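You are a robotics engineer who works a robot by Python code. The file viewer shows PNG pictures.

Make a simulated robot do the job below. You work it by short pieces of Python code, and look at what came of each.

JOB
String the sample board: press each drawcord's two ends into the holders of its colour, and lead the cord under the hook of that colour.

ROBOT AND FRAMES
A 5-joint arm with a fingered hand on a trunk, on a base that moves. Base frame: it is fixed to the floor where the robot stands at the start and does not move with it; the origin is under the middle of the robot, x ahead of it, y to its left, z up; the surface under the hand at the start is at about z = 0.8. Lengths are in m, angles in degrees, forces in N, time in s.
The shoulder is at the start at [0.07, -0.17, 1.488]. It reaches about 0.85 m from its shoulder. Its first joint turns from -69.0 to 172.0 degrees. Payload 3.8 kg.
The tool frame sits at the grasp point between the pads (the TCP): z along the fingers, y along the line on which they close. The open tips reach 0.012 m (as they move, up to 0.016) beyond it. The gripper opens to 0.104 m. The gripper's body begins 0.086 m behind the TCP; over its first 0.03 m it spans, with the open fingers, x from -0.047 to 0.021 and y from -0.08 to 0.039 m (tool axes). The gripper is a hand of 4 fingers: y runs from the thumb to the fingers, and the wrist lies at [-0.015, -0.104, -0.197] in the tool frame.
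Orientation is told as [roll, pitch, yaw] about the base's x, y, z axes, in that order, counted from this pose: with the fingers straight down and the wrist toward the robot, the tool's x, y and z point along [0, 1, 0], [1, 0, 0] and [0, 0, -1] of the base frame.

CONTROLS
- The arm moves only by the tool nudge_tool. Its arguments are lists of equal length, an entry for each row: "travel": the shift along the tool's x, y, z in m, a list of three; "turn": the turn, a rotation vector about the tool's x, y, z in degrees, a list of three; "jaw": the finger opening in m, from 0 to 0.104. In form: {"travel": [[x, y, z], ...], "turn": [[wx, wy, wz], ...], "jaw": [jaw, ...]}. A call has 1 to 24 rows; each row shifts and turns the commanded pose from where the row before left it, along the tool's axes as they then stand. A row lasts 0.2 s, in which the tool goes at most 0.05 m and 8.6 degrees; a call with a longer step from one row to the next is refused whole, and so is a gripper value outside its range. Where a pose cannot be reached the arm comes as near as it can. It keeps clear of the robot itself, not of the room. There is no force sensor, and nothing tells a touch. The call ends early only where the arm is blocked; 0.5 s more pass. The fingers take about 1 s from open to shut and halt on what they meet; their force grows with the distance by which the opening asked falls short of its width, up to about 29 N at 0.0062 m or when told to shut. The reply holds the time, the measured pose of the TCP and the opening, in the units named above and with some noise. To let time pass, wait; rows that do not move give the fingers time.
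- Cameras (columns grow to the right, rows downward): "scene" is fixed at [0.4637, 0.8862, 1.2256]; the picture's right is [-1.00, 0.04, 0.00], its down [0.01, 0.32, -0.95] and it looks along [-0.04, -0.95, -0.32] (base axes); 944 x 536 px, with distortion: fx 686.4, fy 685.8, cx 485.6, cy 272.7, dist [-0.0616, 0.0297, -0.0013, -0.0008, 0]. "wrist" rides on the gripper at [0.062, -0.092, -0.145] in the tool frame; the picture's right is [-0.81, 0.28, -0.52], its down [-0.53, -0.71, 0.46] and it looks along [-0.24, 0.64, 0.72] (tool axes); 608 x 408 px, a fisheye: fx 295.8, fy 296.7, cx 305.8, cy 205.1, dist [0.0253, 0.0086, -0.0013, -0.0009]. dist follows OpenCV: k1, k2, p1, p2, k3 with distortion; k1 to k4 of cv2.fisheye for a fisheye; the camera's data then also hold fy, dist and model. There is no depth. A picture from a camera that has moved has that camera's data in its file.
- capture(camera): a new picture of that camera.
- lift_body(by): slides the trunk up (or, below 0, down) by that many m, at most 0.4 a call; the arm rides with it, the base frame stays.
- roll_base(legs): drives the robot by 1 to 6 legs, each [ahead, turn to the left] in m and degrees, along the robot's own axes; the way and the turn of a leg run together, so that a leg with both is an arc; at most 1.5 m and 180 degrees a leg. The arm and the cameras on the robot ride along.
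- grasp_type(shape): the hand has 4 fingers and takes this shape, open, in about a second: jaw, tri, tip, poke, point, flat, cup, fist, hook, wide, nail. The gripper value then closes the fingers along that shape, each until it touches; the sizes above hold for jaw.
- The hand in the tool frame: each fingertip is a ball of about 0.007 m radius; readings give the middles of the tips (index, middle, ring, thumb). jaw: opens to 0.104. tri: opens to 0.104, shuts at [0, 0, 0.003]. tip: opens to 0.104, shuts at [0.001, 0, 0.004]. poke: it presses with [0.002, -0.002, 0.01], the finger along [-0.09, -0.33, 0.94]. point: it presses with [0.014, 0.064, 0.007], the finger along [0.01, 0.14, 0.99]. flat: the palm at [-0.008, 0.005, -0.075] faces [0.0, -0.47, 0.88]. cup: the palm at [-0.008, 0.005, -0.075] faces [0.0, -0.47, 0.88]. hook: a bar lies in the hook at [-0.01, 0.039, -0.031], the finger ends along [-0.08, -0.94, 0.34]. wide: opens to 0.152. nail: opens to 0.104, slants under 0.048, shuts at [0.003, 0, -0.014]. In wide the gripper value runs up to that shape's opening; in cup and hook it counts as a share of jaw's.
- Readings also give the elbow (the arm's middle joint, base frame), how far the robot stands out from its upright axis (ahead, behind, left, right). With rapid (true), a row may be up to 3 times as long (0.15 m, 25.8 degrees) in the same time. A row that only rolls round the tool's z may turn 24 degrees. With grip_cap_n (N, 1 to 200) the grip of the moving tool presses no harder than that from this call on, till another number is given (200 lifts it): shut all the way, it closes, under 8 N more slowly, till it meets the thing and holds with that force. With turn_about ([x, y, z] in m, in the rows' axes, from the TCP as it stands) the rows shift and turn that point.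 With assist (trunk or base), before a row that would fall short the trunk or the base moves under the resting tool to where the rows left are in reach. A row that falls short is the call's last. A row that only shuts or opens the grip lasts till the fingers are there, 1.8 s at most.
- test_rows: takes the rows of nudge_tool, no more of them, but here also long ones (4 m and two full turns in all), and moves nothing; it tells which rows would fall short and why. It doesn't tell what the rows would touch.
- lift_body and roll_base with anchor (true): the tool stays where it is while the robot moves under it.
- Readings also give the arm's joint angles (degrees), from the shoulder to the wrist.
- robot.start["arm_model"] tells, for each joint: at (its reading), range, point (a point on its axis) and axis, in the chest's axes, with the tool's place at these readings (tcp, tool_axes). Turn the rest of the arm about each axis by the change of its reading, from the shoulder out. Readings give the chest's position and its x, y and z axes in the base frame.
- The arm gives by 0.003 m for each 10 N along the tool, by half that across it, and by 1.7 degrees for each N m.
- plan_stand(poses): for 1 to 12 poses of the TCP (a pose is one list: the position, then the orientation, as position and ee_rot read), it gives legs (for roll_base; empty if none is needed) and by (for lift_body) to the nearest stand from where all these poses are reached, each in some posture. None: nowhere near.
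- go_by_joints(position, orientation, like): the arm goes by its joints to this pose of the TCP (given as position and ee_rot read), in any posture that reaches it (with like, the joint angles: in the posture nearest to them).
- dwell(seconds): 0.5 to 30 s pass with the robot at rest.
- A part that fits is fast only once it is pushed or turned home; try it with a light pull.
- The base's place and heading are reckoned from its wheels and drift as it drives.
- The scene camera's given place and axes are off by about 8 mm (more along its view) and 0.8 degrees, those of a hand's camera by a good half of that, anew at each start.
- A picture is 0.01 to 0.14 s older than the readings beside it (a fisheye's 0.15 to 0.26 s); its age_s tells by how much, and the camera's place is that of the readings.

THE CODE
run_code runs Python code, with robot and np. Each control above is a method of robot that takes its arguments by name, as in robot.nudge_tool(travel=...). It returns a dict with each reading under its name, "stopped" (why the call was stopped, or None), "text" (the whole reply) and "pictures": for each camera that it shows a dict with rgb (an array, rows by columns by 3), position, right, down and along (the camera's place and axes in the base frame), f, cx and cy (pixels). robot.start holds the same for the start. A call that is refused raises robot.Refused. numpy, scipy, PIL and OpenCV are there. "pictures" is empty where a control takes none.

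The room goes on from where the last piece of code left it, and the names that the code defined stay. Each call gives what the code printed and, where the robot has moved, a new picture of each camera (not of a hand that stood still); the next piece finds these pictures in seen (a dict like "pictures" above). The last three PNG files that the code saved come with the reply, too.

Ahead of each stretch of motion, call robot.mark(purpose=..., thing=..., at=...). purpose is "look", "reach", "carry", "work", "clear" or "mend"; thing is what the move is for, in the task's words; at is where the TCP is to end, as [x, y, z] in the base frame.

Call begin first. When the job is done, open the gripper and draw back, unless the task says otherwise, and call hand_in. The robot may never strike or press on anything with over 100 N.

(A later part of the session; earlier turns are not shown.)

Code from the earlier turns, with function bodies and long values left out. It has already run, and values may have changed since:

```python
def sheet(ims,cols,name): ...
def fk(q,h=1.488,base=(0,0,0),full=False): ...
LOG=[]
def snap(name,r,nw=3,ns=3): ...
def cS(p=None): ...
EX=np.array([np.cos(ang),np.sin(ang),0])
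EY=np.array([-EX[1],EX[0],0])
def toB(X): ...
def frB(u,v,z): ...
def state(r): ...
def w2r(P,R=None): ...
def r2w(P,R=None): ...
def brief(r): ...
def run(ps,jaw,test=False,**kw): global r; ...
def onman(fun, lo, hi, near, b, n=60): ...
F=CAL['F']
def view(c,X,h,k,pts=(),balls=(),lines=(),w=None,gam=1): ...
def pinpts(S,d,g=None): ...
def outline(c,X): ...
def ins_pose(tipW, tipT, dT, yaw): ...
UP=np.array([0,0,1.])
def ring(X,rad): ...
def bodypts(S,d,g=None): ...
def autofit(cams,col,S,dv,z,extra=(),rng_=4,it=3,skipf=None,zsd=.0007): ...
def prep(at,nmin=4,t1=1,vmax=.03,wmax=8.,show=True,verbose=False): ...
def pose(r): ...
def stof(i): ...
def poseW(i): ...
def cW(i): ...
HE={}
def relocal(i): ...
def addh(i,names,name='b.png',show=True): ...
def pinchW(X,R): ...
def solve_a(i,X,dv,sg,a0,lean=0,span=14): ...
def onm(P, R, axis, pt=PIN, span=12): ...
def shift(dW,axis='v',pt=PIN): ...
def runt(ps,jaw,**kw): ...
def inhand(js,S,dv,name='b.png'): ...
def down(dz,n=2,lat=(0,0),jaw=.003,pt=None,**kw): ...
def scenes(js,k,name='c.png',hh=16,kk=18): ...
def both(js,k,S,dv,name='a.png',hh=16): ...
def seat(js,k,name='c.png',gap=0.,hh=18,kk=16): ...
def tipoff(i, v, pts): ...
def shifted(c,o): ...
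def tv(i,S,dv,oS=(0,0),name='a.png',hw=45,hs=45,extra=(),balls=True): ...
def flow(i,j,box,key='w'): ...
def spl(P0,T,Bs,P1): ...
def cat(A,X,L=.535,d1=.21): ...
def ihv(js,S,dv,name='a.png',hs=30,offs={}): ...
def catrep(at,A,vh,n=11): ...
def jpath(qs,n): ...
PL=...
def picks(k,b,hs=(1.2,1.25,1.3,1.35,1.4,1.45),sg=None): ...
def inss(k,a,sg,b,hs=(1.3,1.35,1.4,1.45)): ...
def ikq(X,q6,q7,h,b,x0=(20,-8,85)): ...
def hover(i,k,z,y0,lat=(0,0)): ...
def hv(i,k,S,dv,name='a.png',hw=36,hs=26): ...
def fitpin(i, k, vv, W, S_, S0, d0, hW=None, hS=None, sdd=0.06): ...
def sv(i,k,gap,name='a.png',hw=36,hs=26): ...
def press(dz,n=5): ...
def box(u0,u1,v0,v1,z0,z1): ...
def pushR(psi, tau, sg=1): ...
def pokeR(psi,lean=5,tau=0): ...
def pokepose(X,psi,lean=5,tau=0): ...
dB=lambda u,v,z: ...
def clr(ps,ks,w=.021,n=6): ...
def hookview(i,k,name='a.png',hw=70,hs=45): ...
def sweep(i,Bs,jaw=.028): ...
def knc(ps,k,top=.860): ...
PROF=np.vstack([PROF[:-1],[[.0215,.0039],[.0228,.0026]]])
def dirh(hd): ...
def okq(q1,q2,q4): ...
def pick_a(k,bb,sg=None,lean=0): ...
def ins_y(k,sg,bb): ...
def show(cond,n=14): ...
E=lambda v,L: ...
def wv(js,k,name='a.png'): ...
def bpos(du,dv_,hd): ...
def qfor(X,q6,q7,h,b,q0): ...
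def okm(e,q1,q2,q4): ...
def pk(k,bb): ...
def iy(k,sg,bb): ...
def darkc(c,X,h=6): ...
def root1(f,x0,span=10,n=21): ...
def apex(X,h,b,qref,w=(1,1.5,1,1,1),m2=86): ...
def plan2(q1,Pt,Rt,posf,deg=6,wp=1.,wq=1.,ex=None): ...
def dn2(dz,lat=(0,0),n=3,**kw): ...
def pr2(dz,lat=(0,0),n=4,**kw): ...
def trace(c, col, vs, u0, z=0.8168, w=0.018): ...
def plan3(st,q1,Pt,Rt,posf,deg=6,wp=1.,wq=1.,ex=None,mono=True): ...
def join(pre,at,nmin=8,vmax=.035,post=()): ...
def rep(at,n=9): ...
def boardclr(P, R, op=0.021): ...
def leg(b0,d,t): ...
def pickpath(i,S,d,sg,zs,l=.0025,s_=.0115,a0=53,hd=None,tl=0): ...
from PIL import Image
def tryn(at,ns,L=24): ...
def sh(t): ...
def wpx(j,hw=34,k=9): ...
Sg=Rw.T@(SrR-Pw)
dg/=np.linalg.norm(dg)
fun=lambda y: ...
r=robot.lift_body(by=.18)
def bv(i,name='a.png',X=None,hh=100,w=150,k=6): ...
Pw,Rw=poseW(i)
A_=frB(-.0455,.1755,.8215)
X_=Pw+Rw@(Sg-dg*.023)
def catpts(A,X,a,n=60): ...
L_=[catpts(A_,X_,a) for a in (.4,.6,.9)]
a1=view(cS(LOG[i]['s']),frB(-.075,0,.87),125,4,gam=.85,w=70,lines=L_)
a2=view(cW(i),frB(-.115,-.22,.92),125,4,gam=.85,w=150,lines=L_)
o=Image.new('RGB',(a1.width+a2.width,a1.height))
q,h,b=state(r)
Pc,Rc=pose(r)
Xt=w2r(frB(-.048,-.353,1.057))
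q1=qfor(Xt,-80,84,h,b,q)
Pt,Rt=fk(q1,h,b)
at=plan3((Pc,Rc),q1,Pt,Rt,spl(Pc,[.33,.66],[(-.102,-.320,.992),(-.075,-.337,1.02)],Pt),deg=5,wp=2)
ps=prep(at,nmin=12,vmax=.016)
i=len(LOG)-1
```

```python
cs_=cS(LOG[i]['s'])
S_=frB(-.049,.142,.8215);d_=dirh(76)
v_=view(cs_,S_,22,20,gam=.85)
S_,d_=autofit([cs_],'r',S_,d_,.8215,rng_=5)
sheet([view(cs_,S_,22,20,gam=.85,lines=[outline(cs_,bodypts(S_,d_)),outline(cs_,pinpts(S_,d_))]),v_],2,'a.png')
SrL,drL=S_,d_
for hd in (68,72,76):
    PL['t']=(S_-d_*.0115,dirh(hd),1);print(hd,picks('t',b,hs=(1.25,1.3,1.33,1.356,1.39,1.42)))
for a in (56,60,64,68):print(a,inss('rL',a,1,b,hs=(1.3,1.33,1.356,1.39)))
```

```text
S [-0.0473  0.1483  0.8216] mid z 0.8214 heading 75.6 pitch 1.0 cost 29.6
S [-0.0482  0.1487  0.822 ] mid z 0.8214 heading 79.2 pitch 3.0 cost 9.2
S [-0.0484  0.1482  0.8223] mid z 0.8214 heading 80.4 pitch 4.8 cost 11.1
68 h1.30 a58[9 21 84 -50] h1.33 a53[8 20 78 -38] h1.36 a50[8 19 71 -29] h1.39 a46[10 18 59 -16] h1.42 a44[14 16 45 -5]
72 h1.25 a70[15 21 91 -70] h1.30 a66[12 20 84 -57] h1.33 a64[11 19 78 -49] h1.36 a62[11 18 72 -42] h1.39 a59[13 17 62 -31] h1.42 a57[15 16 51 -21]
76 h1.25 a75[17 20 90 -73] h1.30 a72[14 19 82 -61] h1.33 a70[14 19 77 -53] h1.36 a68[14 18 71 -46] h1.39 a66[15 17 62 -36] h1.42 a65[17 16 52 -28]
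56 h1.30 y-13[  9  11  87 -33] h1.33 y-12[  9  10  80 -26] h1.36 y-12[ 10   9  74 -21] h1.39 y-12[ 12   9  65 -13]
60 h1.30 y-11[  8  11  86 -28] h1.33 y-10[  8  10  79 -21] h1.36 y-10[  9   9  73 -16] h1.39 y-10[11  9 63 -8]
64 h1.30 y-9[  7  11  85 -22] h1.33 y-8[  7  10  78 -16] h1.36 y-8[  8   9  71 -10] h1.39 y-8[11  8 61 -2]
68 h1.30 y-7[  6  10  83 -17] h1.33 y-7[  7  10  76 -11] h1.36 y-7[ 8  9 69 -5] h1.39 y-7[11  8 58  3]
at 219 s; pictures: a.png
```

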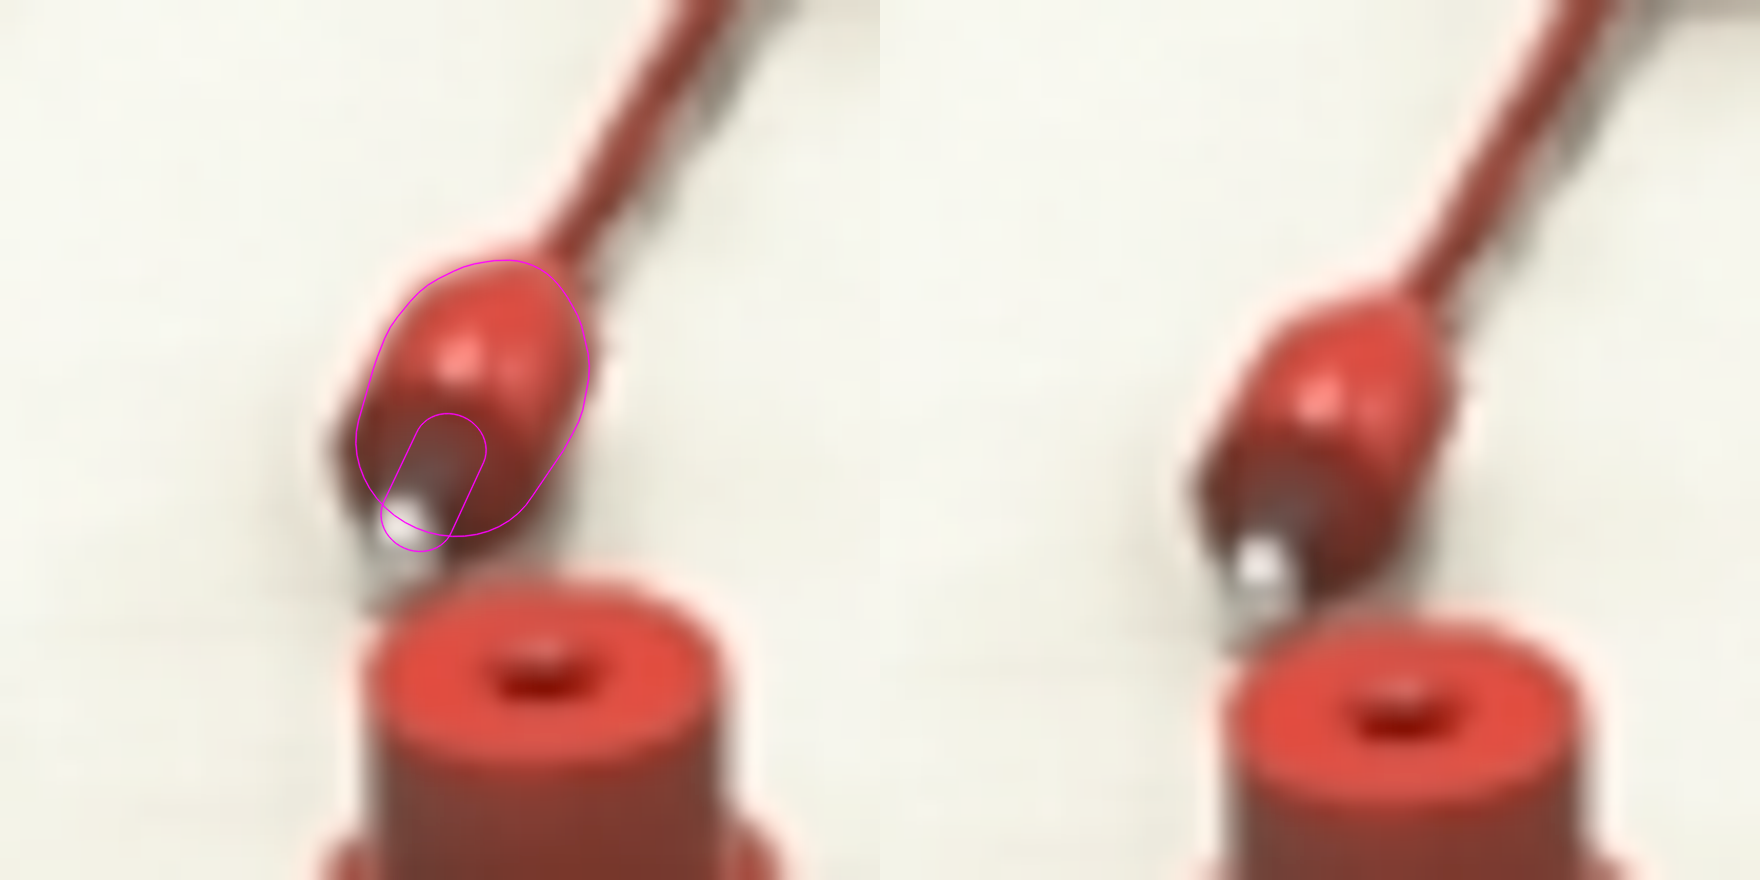

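```python
q,h,b=state(r);Pc,Rc=pose(r)
hI=1.24;dzI=h-hI
fun=lambda y:(*ins_pose(F['hrR']+UP*(.014+dzI),Sg+dg*.012,dg,y),h)
y_,Pt,Rt,q1=onman(fun,50,85,67,b);print(y_,q1,toB(r2w(Pt)))
at=plan3((Pc,Rc),q1,Pt,Rt,spl(Pc,[.25,.5,.75],[(-.005,-.355,1.080),(.05,-.315,1.085),(.08,-.25,1.075)],Pt),deg=6,wp=1)
for t in np.linspace(0,1,11):
    P,R,qq=at(t);Pw_,Rw_=r2w(P,R);dd=Rw_@dg;tl=toB(Pw_+Rw_@(Sg-dg*.023));print(round(t,2),toB(Pw_).round(3),qq.round(),'pin',np.round([dd@EX,dd@EY,dd[2]],2),'chord',np.linalg.norm(tl-[-.057,.0475,.822]).round(3))
ps=prep(at,nmin=14,vmax=.025)
```

```text
69.67594812349036 [-30.9095  75.1754  64.0846  14.8305 142.5541] [ 0.0605 -0.1947  1.0812]
0.0 [-0.049 -0.352  1.056] [-43.  75.  98. -80.  83.] pin [-0.06 -1.    0.02] chord 0.453
0.1 [-0.033 -0.357  1.067] [-41.  75.  96. -82.  90.] pin [-0.15 -0.99 -0.07] chord 0.464
0.2 [-0.015 -0.357  1.076] [-39.  75.  94. -81.  98.] pin [-0.2  -0.97 -0.17] chord 0.471
0.3 [ 0.006 -0.35   1.083] [-38.  76.  92. -78. 105.] pin [-0.19 -0.94 -0.29] chord 0.472
0.4 [ 0.028 -0.336  1.086] [-37.  77.  90. -72. 112.] pin [-0.14 -0.9  -0.42] chord 0.467
0.5 [ 0.05  -0.315  1.085] [-37.  79.  88. -64. 118.] pin [-0.07 -0.83 -0.55] chord 0.455
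0.6 [ 0.068 -0.29   1.081] [-37.  80.  85. -52. 124.] pin [ 0.   -0.74 -0.68] chord 0.439
0.7 [ 0.079 -0.263  1.076] [-37.  80.  81. -38. 130.] pin [ 0.05 -0.61 -0.79] chord 0.421
0.8 [ 0.082 -0.237  1.072] [-36.  80.  77. -22. 135.] pin [ 0.07 -0.44 -0.89] chord 0.403
0.9 [ 0.076 -0.214  1.073] [-35.  79.  71.  -4. 139.] pin [ 0.05 -0.24 -0.97] chord 0.388
1.0 [ 0.061 -0.195  1.081] [-31.  75.  64.  15. 143.] pin [-0.  0. -1.] chord 0.378
18 row 15, 17 (row 15:  short by 0.013 m and 8.0 degrees; no clear postur
19 row 15, 17 (row 15:  short by 0.012 m and 7.0 degrees; no clear postur
20 row 15, 17, 19 (row 15:  short by 0.011 m and 7.0 degrees; no clear po
21 row 16, 19 (row 16:  short by 0.01 m and 6.0 degrees; another posture 
22 row 17, 21 (row 17:  short by 0.01 m and 6.0 degrees; another posture 
23 row 17, 21 (row 17:  short by 0.01 m and 6.0 degrees; no clear posture
24 row 17 (row 17:  short by 0.005 m and 3.0 degrees; no clear posture re
rows 25 (np.float64(0.0142), np.float64(5.18)) q range [-43.  75.  64. -82.  84.] [-31.  80.  98.  15. 143.]
max u [ 0.09   0.119  0.115  0.052  0.11   0.086  0.046 -0.037 -0.071  0.099] 
min z [1.123 1.091 1.066 1.046 1.087 1.1   1.109 1.091 1.175 1.071]
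at 219 s; pictures: scene, wrist
```

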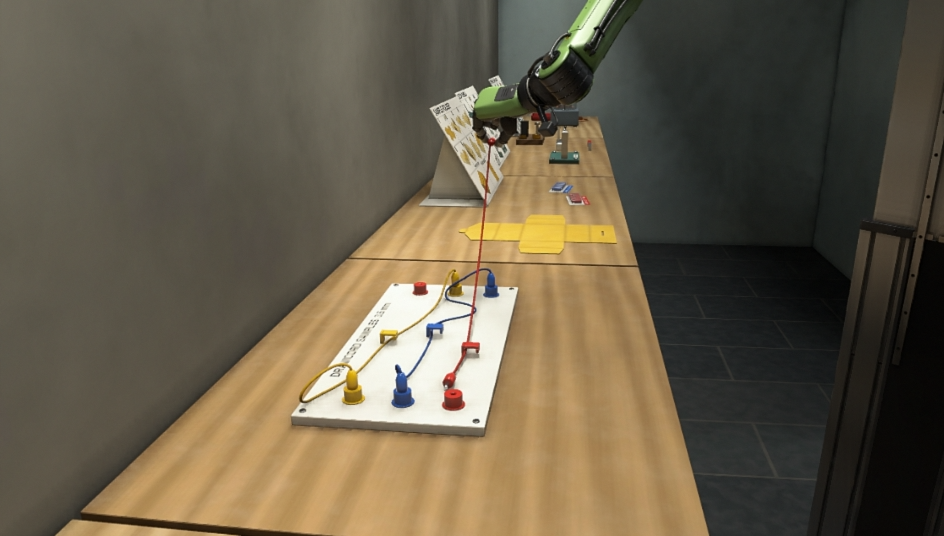

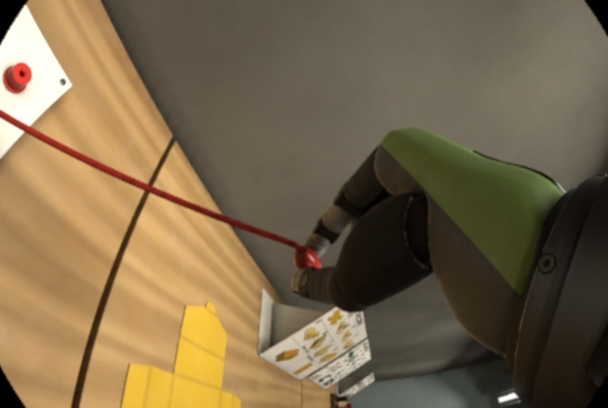

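```python
at=plan3((Pc,Rc),q1,Pt,Rt,spl(Pc,[.25,.5,.75],[(-.005,-.357,1.080),(.05,-.315,1.07),(.078,-.25,1.055)],Pt),deg=6,wp=1,ex=lambda Q,T:np.clip(Q[:,1]-75,0,None)*1.5)
for t in np.linspace(0,1,11):
    P,R,qq=at(t);Pw_,Rw_=r2w(P,R);dd=Rw_@dg;tl=toB(Pw_+Rw_@(Sg-dg*.023));print(round(t,2),toB(Pw_).round(3),qq.round(),'pin',np.round([dd@EX,dd@EY,dd[2]],2),'chord',np.linalg.norm(tl-[-.057,.0475,.822]).round(3))
ps=prep(at,nmin=19,vmax=.025)
assert len(ps)<=24
robot.mark(purpose='carry',thing="red drawcord's right end",at=[float(x) for x in w2r(F['hrR']+UP*.035)])
run(ps,0.,grip_cap_n=4);snap('high rR',r);i=len(LOG)-1
bv(i,hh=120)
sheet([wpx(j,k=7) for j in (i-1,i)],2,'b.png')
```

```text
0.0 [-0.049 -0.352  1.056] [-43.  75.  98. -80.  83.] pin [-0.06 -1.    0.02] chord 0.453
0.1 [-0.033 -0.359  1.069] [-40.  75.  96. -82.  89.] pin [-0.16 -0.99 -0.05] chord 0.466
0.2 [-0.015 -0.359  1.078] [-38.  75.  93. -82.  95.] pin [-0.2  -0.97 -0.15] chord 0.473
0.3 [ 0.006 -0.352  1.08 ] [-36.  75.  91. -78. 101.] pin [-0.2  -0.94 -0.27] chord 0.472
0.4 [ 0.029 -0.337  1.077] [-35.  75.  88. -70. 107.] pin [-0.15 -0.9  -0.42] chord 0.463
0.5 [ 0.05  -0.315  1.07 ] [-34.  75.  85. -60. 113.] pin [-0.08 -0.82 -0.57] chord 0.447
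0.6 [ 0.067 -0.29   1.061] [-33.  75.  82. -47. 120.] pin [-0.01 -0.7  -0.71] chord 0.428
0.7 [ 0.076 -0.263  1.056] [-33.  75.  78. -32. 126.] pin [ 0.05 -0.55 -0.84] chord 0.408
0.8 [ 0.078 -0.237  1.056] [-32.  75.  73. -17. 132.] pin [ 0.06 -0.37 -0.93] chord 0.393
0.9 [ 0.073 -0.215  1.065] [-32.  75.  68.  -0. 138.] pin [ 0.05 -0.18 -0.98] chord 0.383
1.0 [ 0.061 -0.195  1.081] [-31.  75.  64.  15. 143.] pin [-0.  0. -1.] chord 0.378
19 row 16 (row 16:  short by 0.014 m and 7.0 degrees; no clear posture re
20 row 17 (row 17:  short by 0.014 m and 6.0 degrees; no clear posture re
rows 21 (np.float64(0.0164), np.float64(6.12)) q range [-43.  75.  64. -82.  84.] [-31.  75.  98.  15. 143.]
max u [ 0.087  0.115  0.111  0.048  0.106  0.083  0.043 -0.041 -0.071  0.095] 
min z [1.124 1.092 1.061 1.042 1.076 1.099 1.107 1.092 1.175 1.064]
t 223.8 stopped None P [ 0.5423 -0.2398  1.0814] B [ 0.0613 -0.1938  1.0814] e [46.7, 0.1, -20.0] w 0.0082 q [-31.3  75.8  64.1  15.2 143. ] h 1.4498
["joints allow a turn about the tool's z of: [20.0, -10.0]"]
  err mm [0.9 0.8 0.1] deg [-0.12  0.17  0.37]
at 224 s; pictures: scene, wrist, a.png, b.png
```

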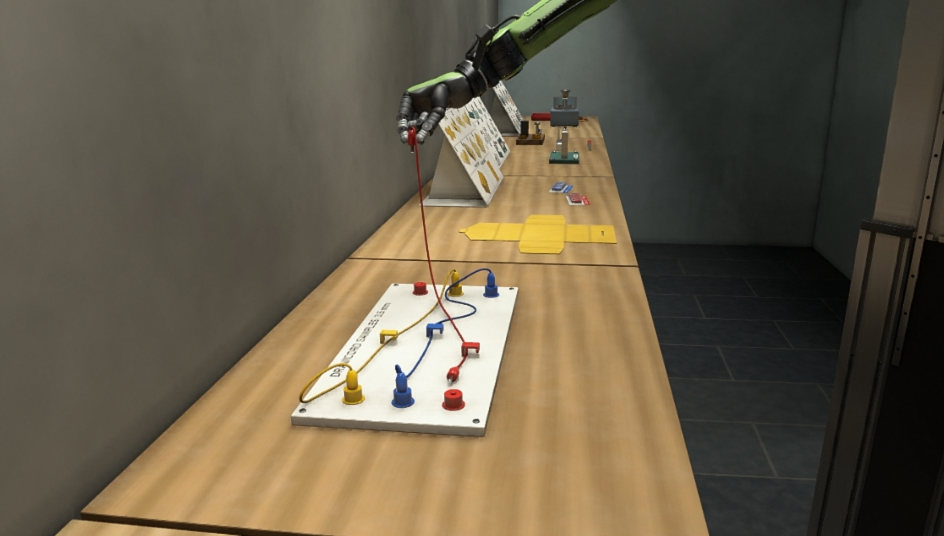

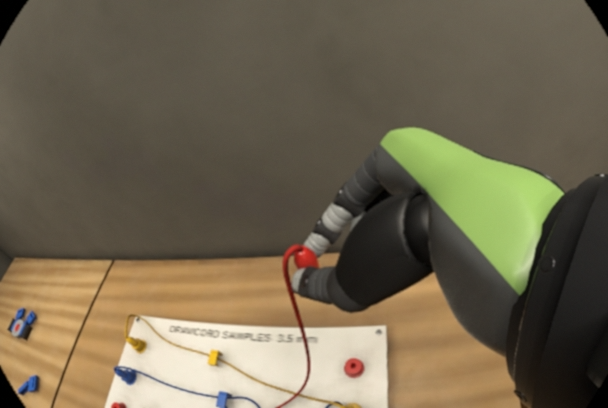

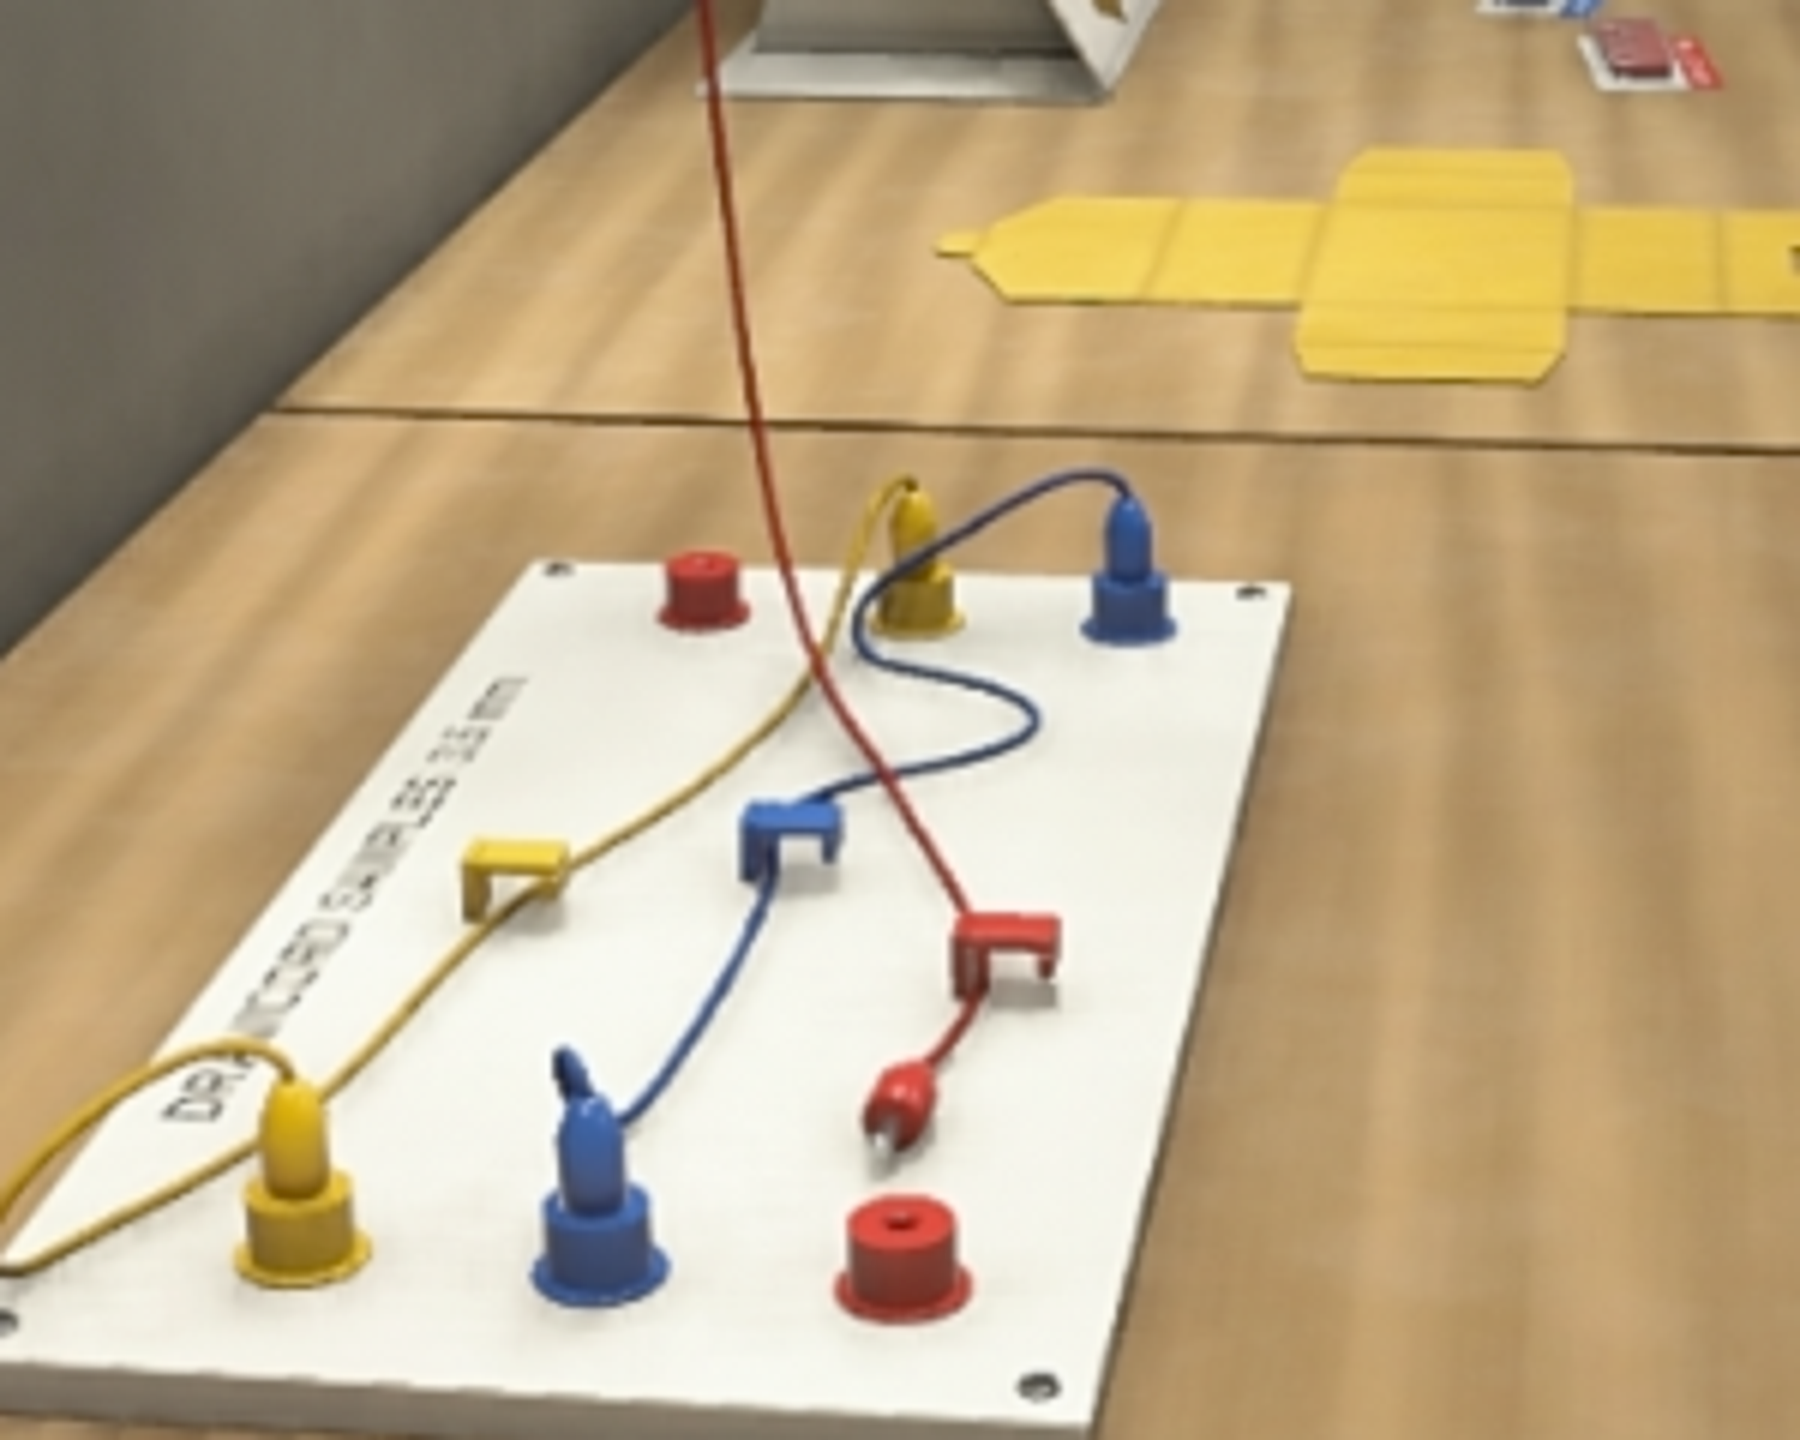

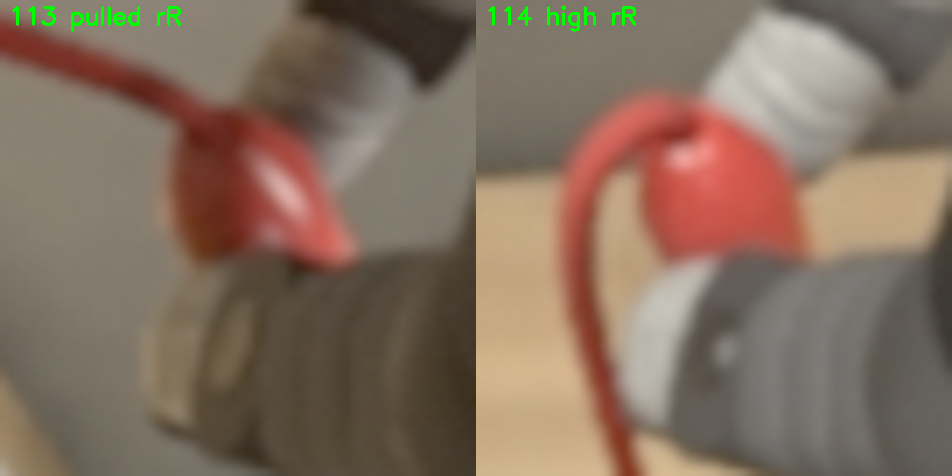

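```python
q,h,b=state(r);Pw,Rw=poseW(i);e=Pw+Rw@(Sg+dg*.012)-F['hrR'];print(toB(F['hrR']),e)
r=robot.lift_body(by=-round(float(e[2]-.012),4));brief(r);snap('hover rR',r);i=len(LOG)-1
addh(i,['hrR'],show=False)
vv=hv(i,'rR',Sg,dg)
```

```text
[ 0.0619 -0.1902  0.8297] [0.0008 0.0008 0.2262]
t 226.8 stopped None P [ 0.5419 -0.2398  0.8684] B [ 0.0609 -0.1937  0.8684] e [46.8, -0.1, -20.2] w 0.0082 q [-30.9  75.3  64.1  14.9 142.5] h 1.2387
115 n [ 1.3 -0.2  0.4 -0.  -0.2 -0. ] {'hrR': 20}
tip-hole (u,v,z) mm [ 1.7  0.9 13.7] tilt deg [ 0.1 -0.1]
at 227 s; pictures: scene, wrist, a.png
```

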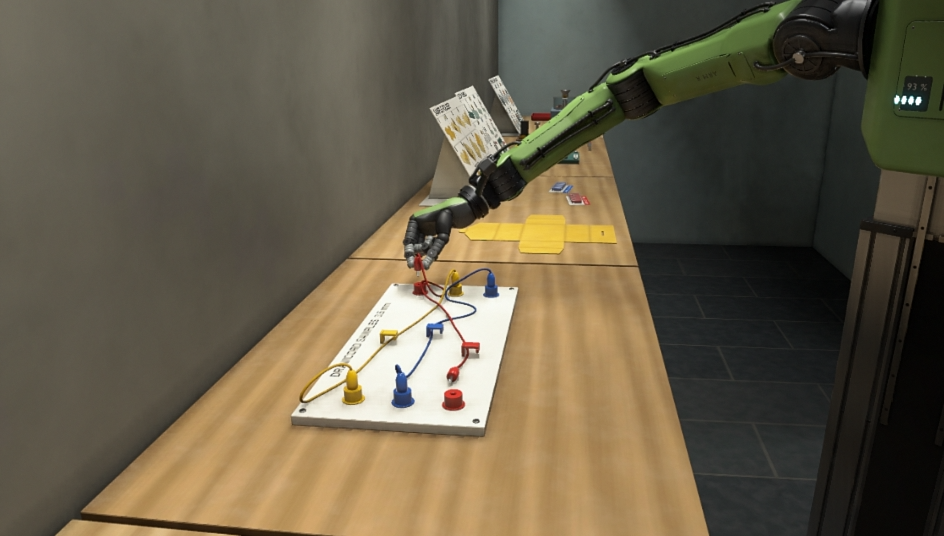

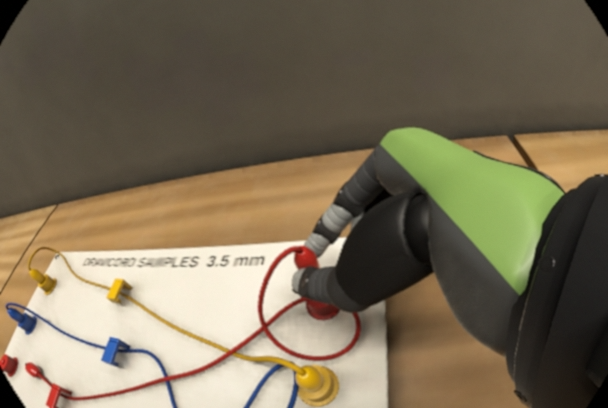

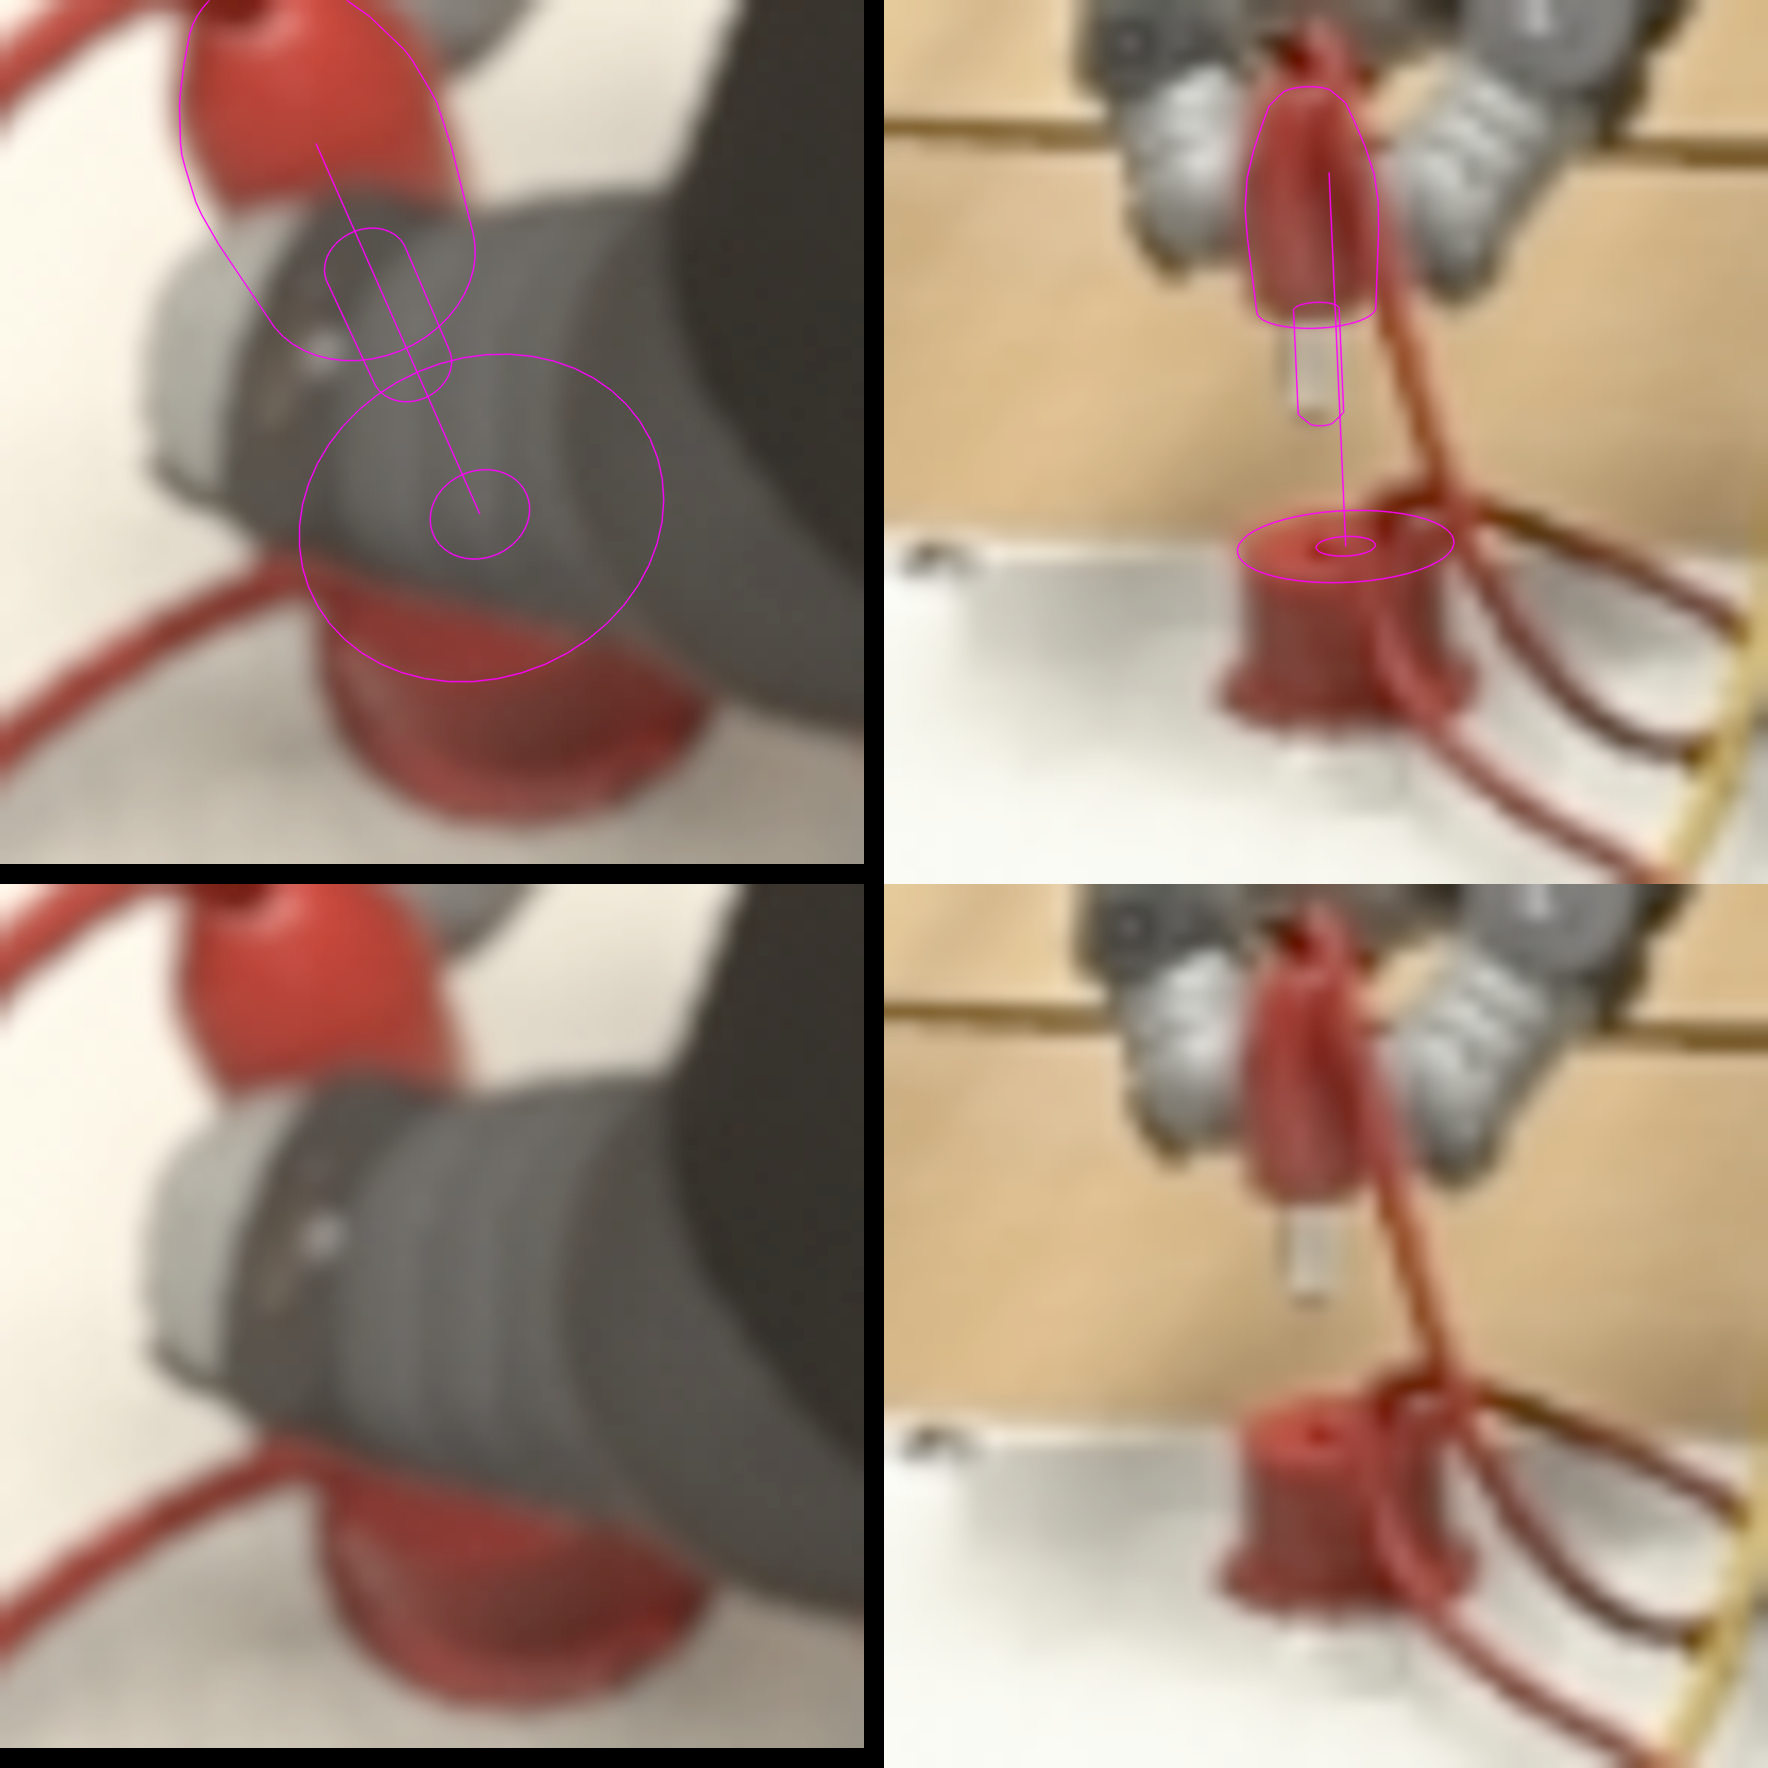

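```python
snap('hover rR b',r,nw=6,ns=8);i=len(LOG)-1
ims=addh(i,['hrR','hyR'],show=False)
cw,cs_=cW(i),cS(LOG[i]['s']);X=F['hrR']
a1=view(cs_,X+UP*.008-EX*.015,32,14,gam=.8,w=34);a2=view(cw,X-EX*.015,64,7,gam=.8,w=66)
sheet([a1,a2],2,'a.png');sheet(ims,2,'b.png')
```

```text
116 n [ 2.1  0.1 -1.4  0.1 -0.9  0.1] {'hrR': 20, 'hyR': 33}
at 227 s; pictures: a.png, b.png
```

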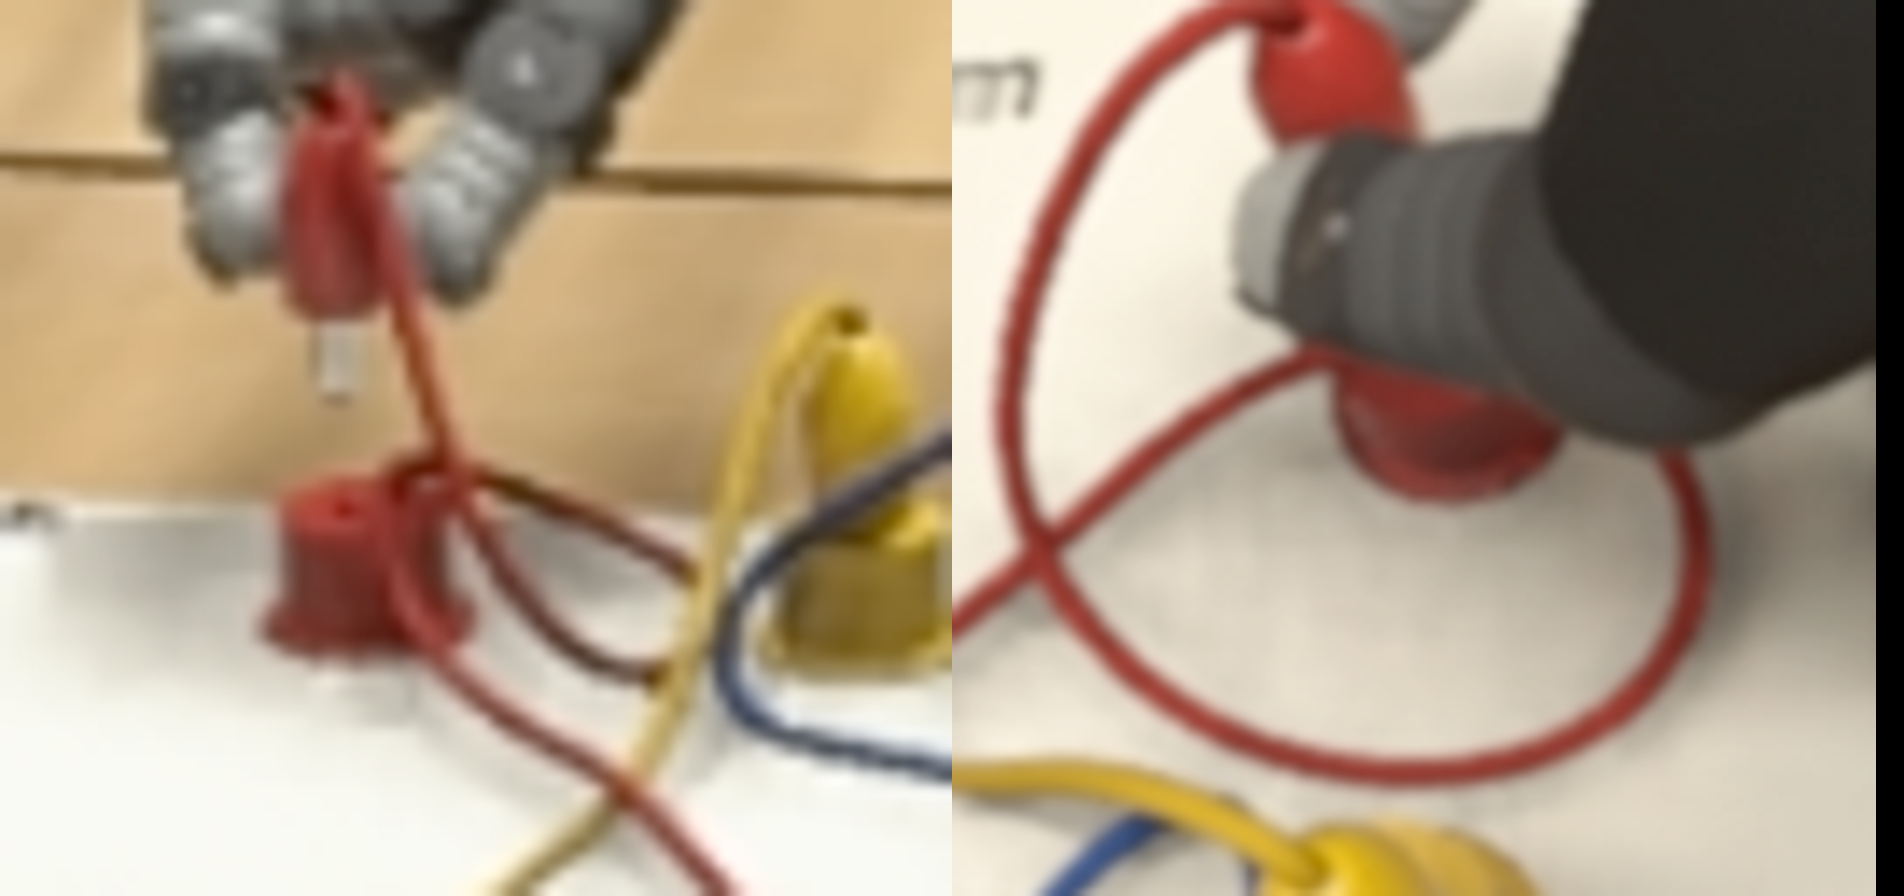

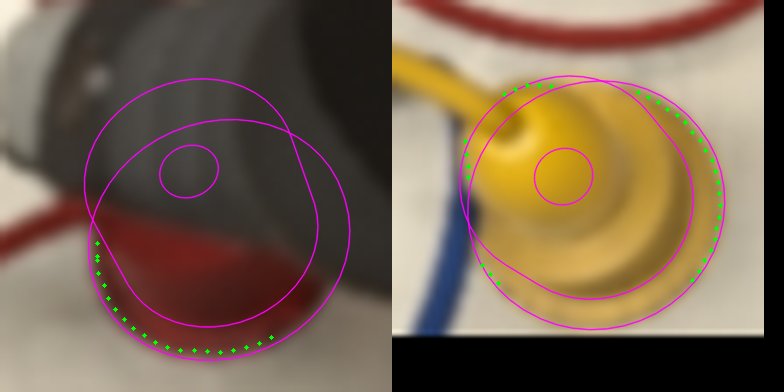

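```python
HE.pop((i,'hyR'),None);relocal(i);addh(i,['hrR'],show=False)
Pw,Rw=poseW(i);cw=cW(i);Sw,dw=Pw+Rw@Sg,Rw@dg
va=view(cw,Sw-dw*.012,24,18,gam=.7,lines=[outline(cw,bodypts(Sw,dw)),[Sw-dw*.023,Sw+dw*.012]]);vb=view(cw,Sw-dw*.012,24,18,gam=.7)
vc=view(cs_,X+UP*.02,24,18,gam=.7,lines=[outline(cs_,bodypts(Sw,dw)),outline(cs_,pinpts(Sw,dw)),ring(X,.0108)]);vd=view(cs_,X+UP*.02,24,18,gam=.7)
sheet([va,vb,vc,vd],2,'a.png');print(PROF)
sheet([wpx(j,k=7) for j in (17,18,87,88,111,114,i)],4,'b.png')
```

```text
116 n [ 1.3 -0.2  0.4 -0.  -0.2 -0. ] {'hrR': 20}
[[0.     0.006 ]
 [0.004  0.0063]
 [0.008  0.0066]
 [0.011  0.0067]
 [0.014  0.0064]
 [0.017  0.0056]
 [0.0195 0.0047]
 [0.0215 0.0039]
 [0.0228 0.0026]]
at 227 s; pictures: a.png, b.png
```

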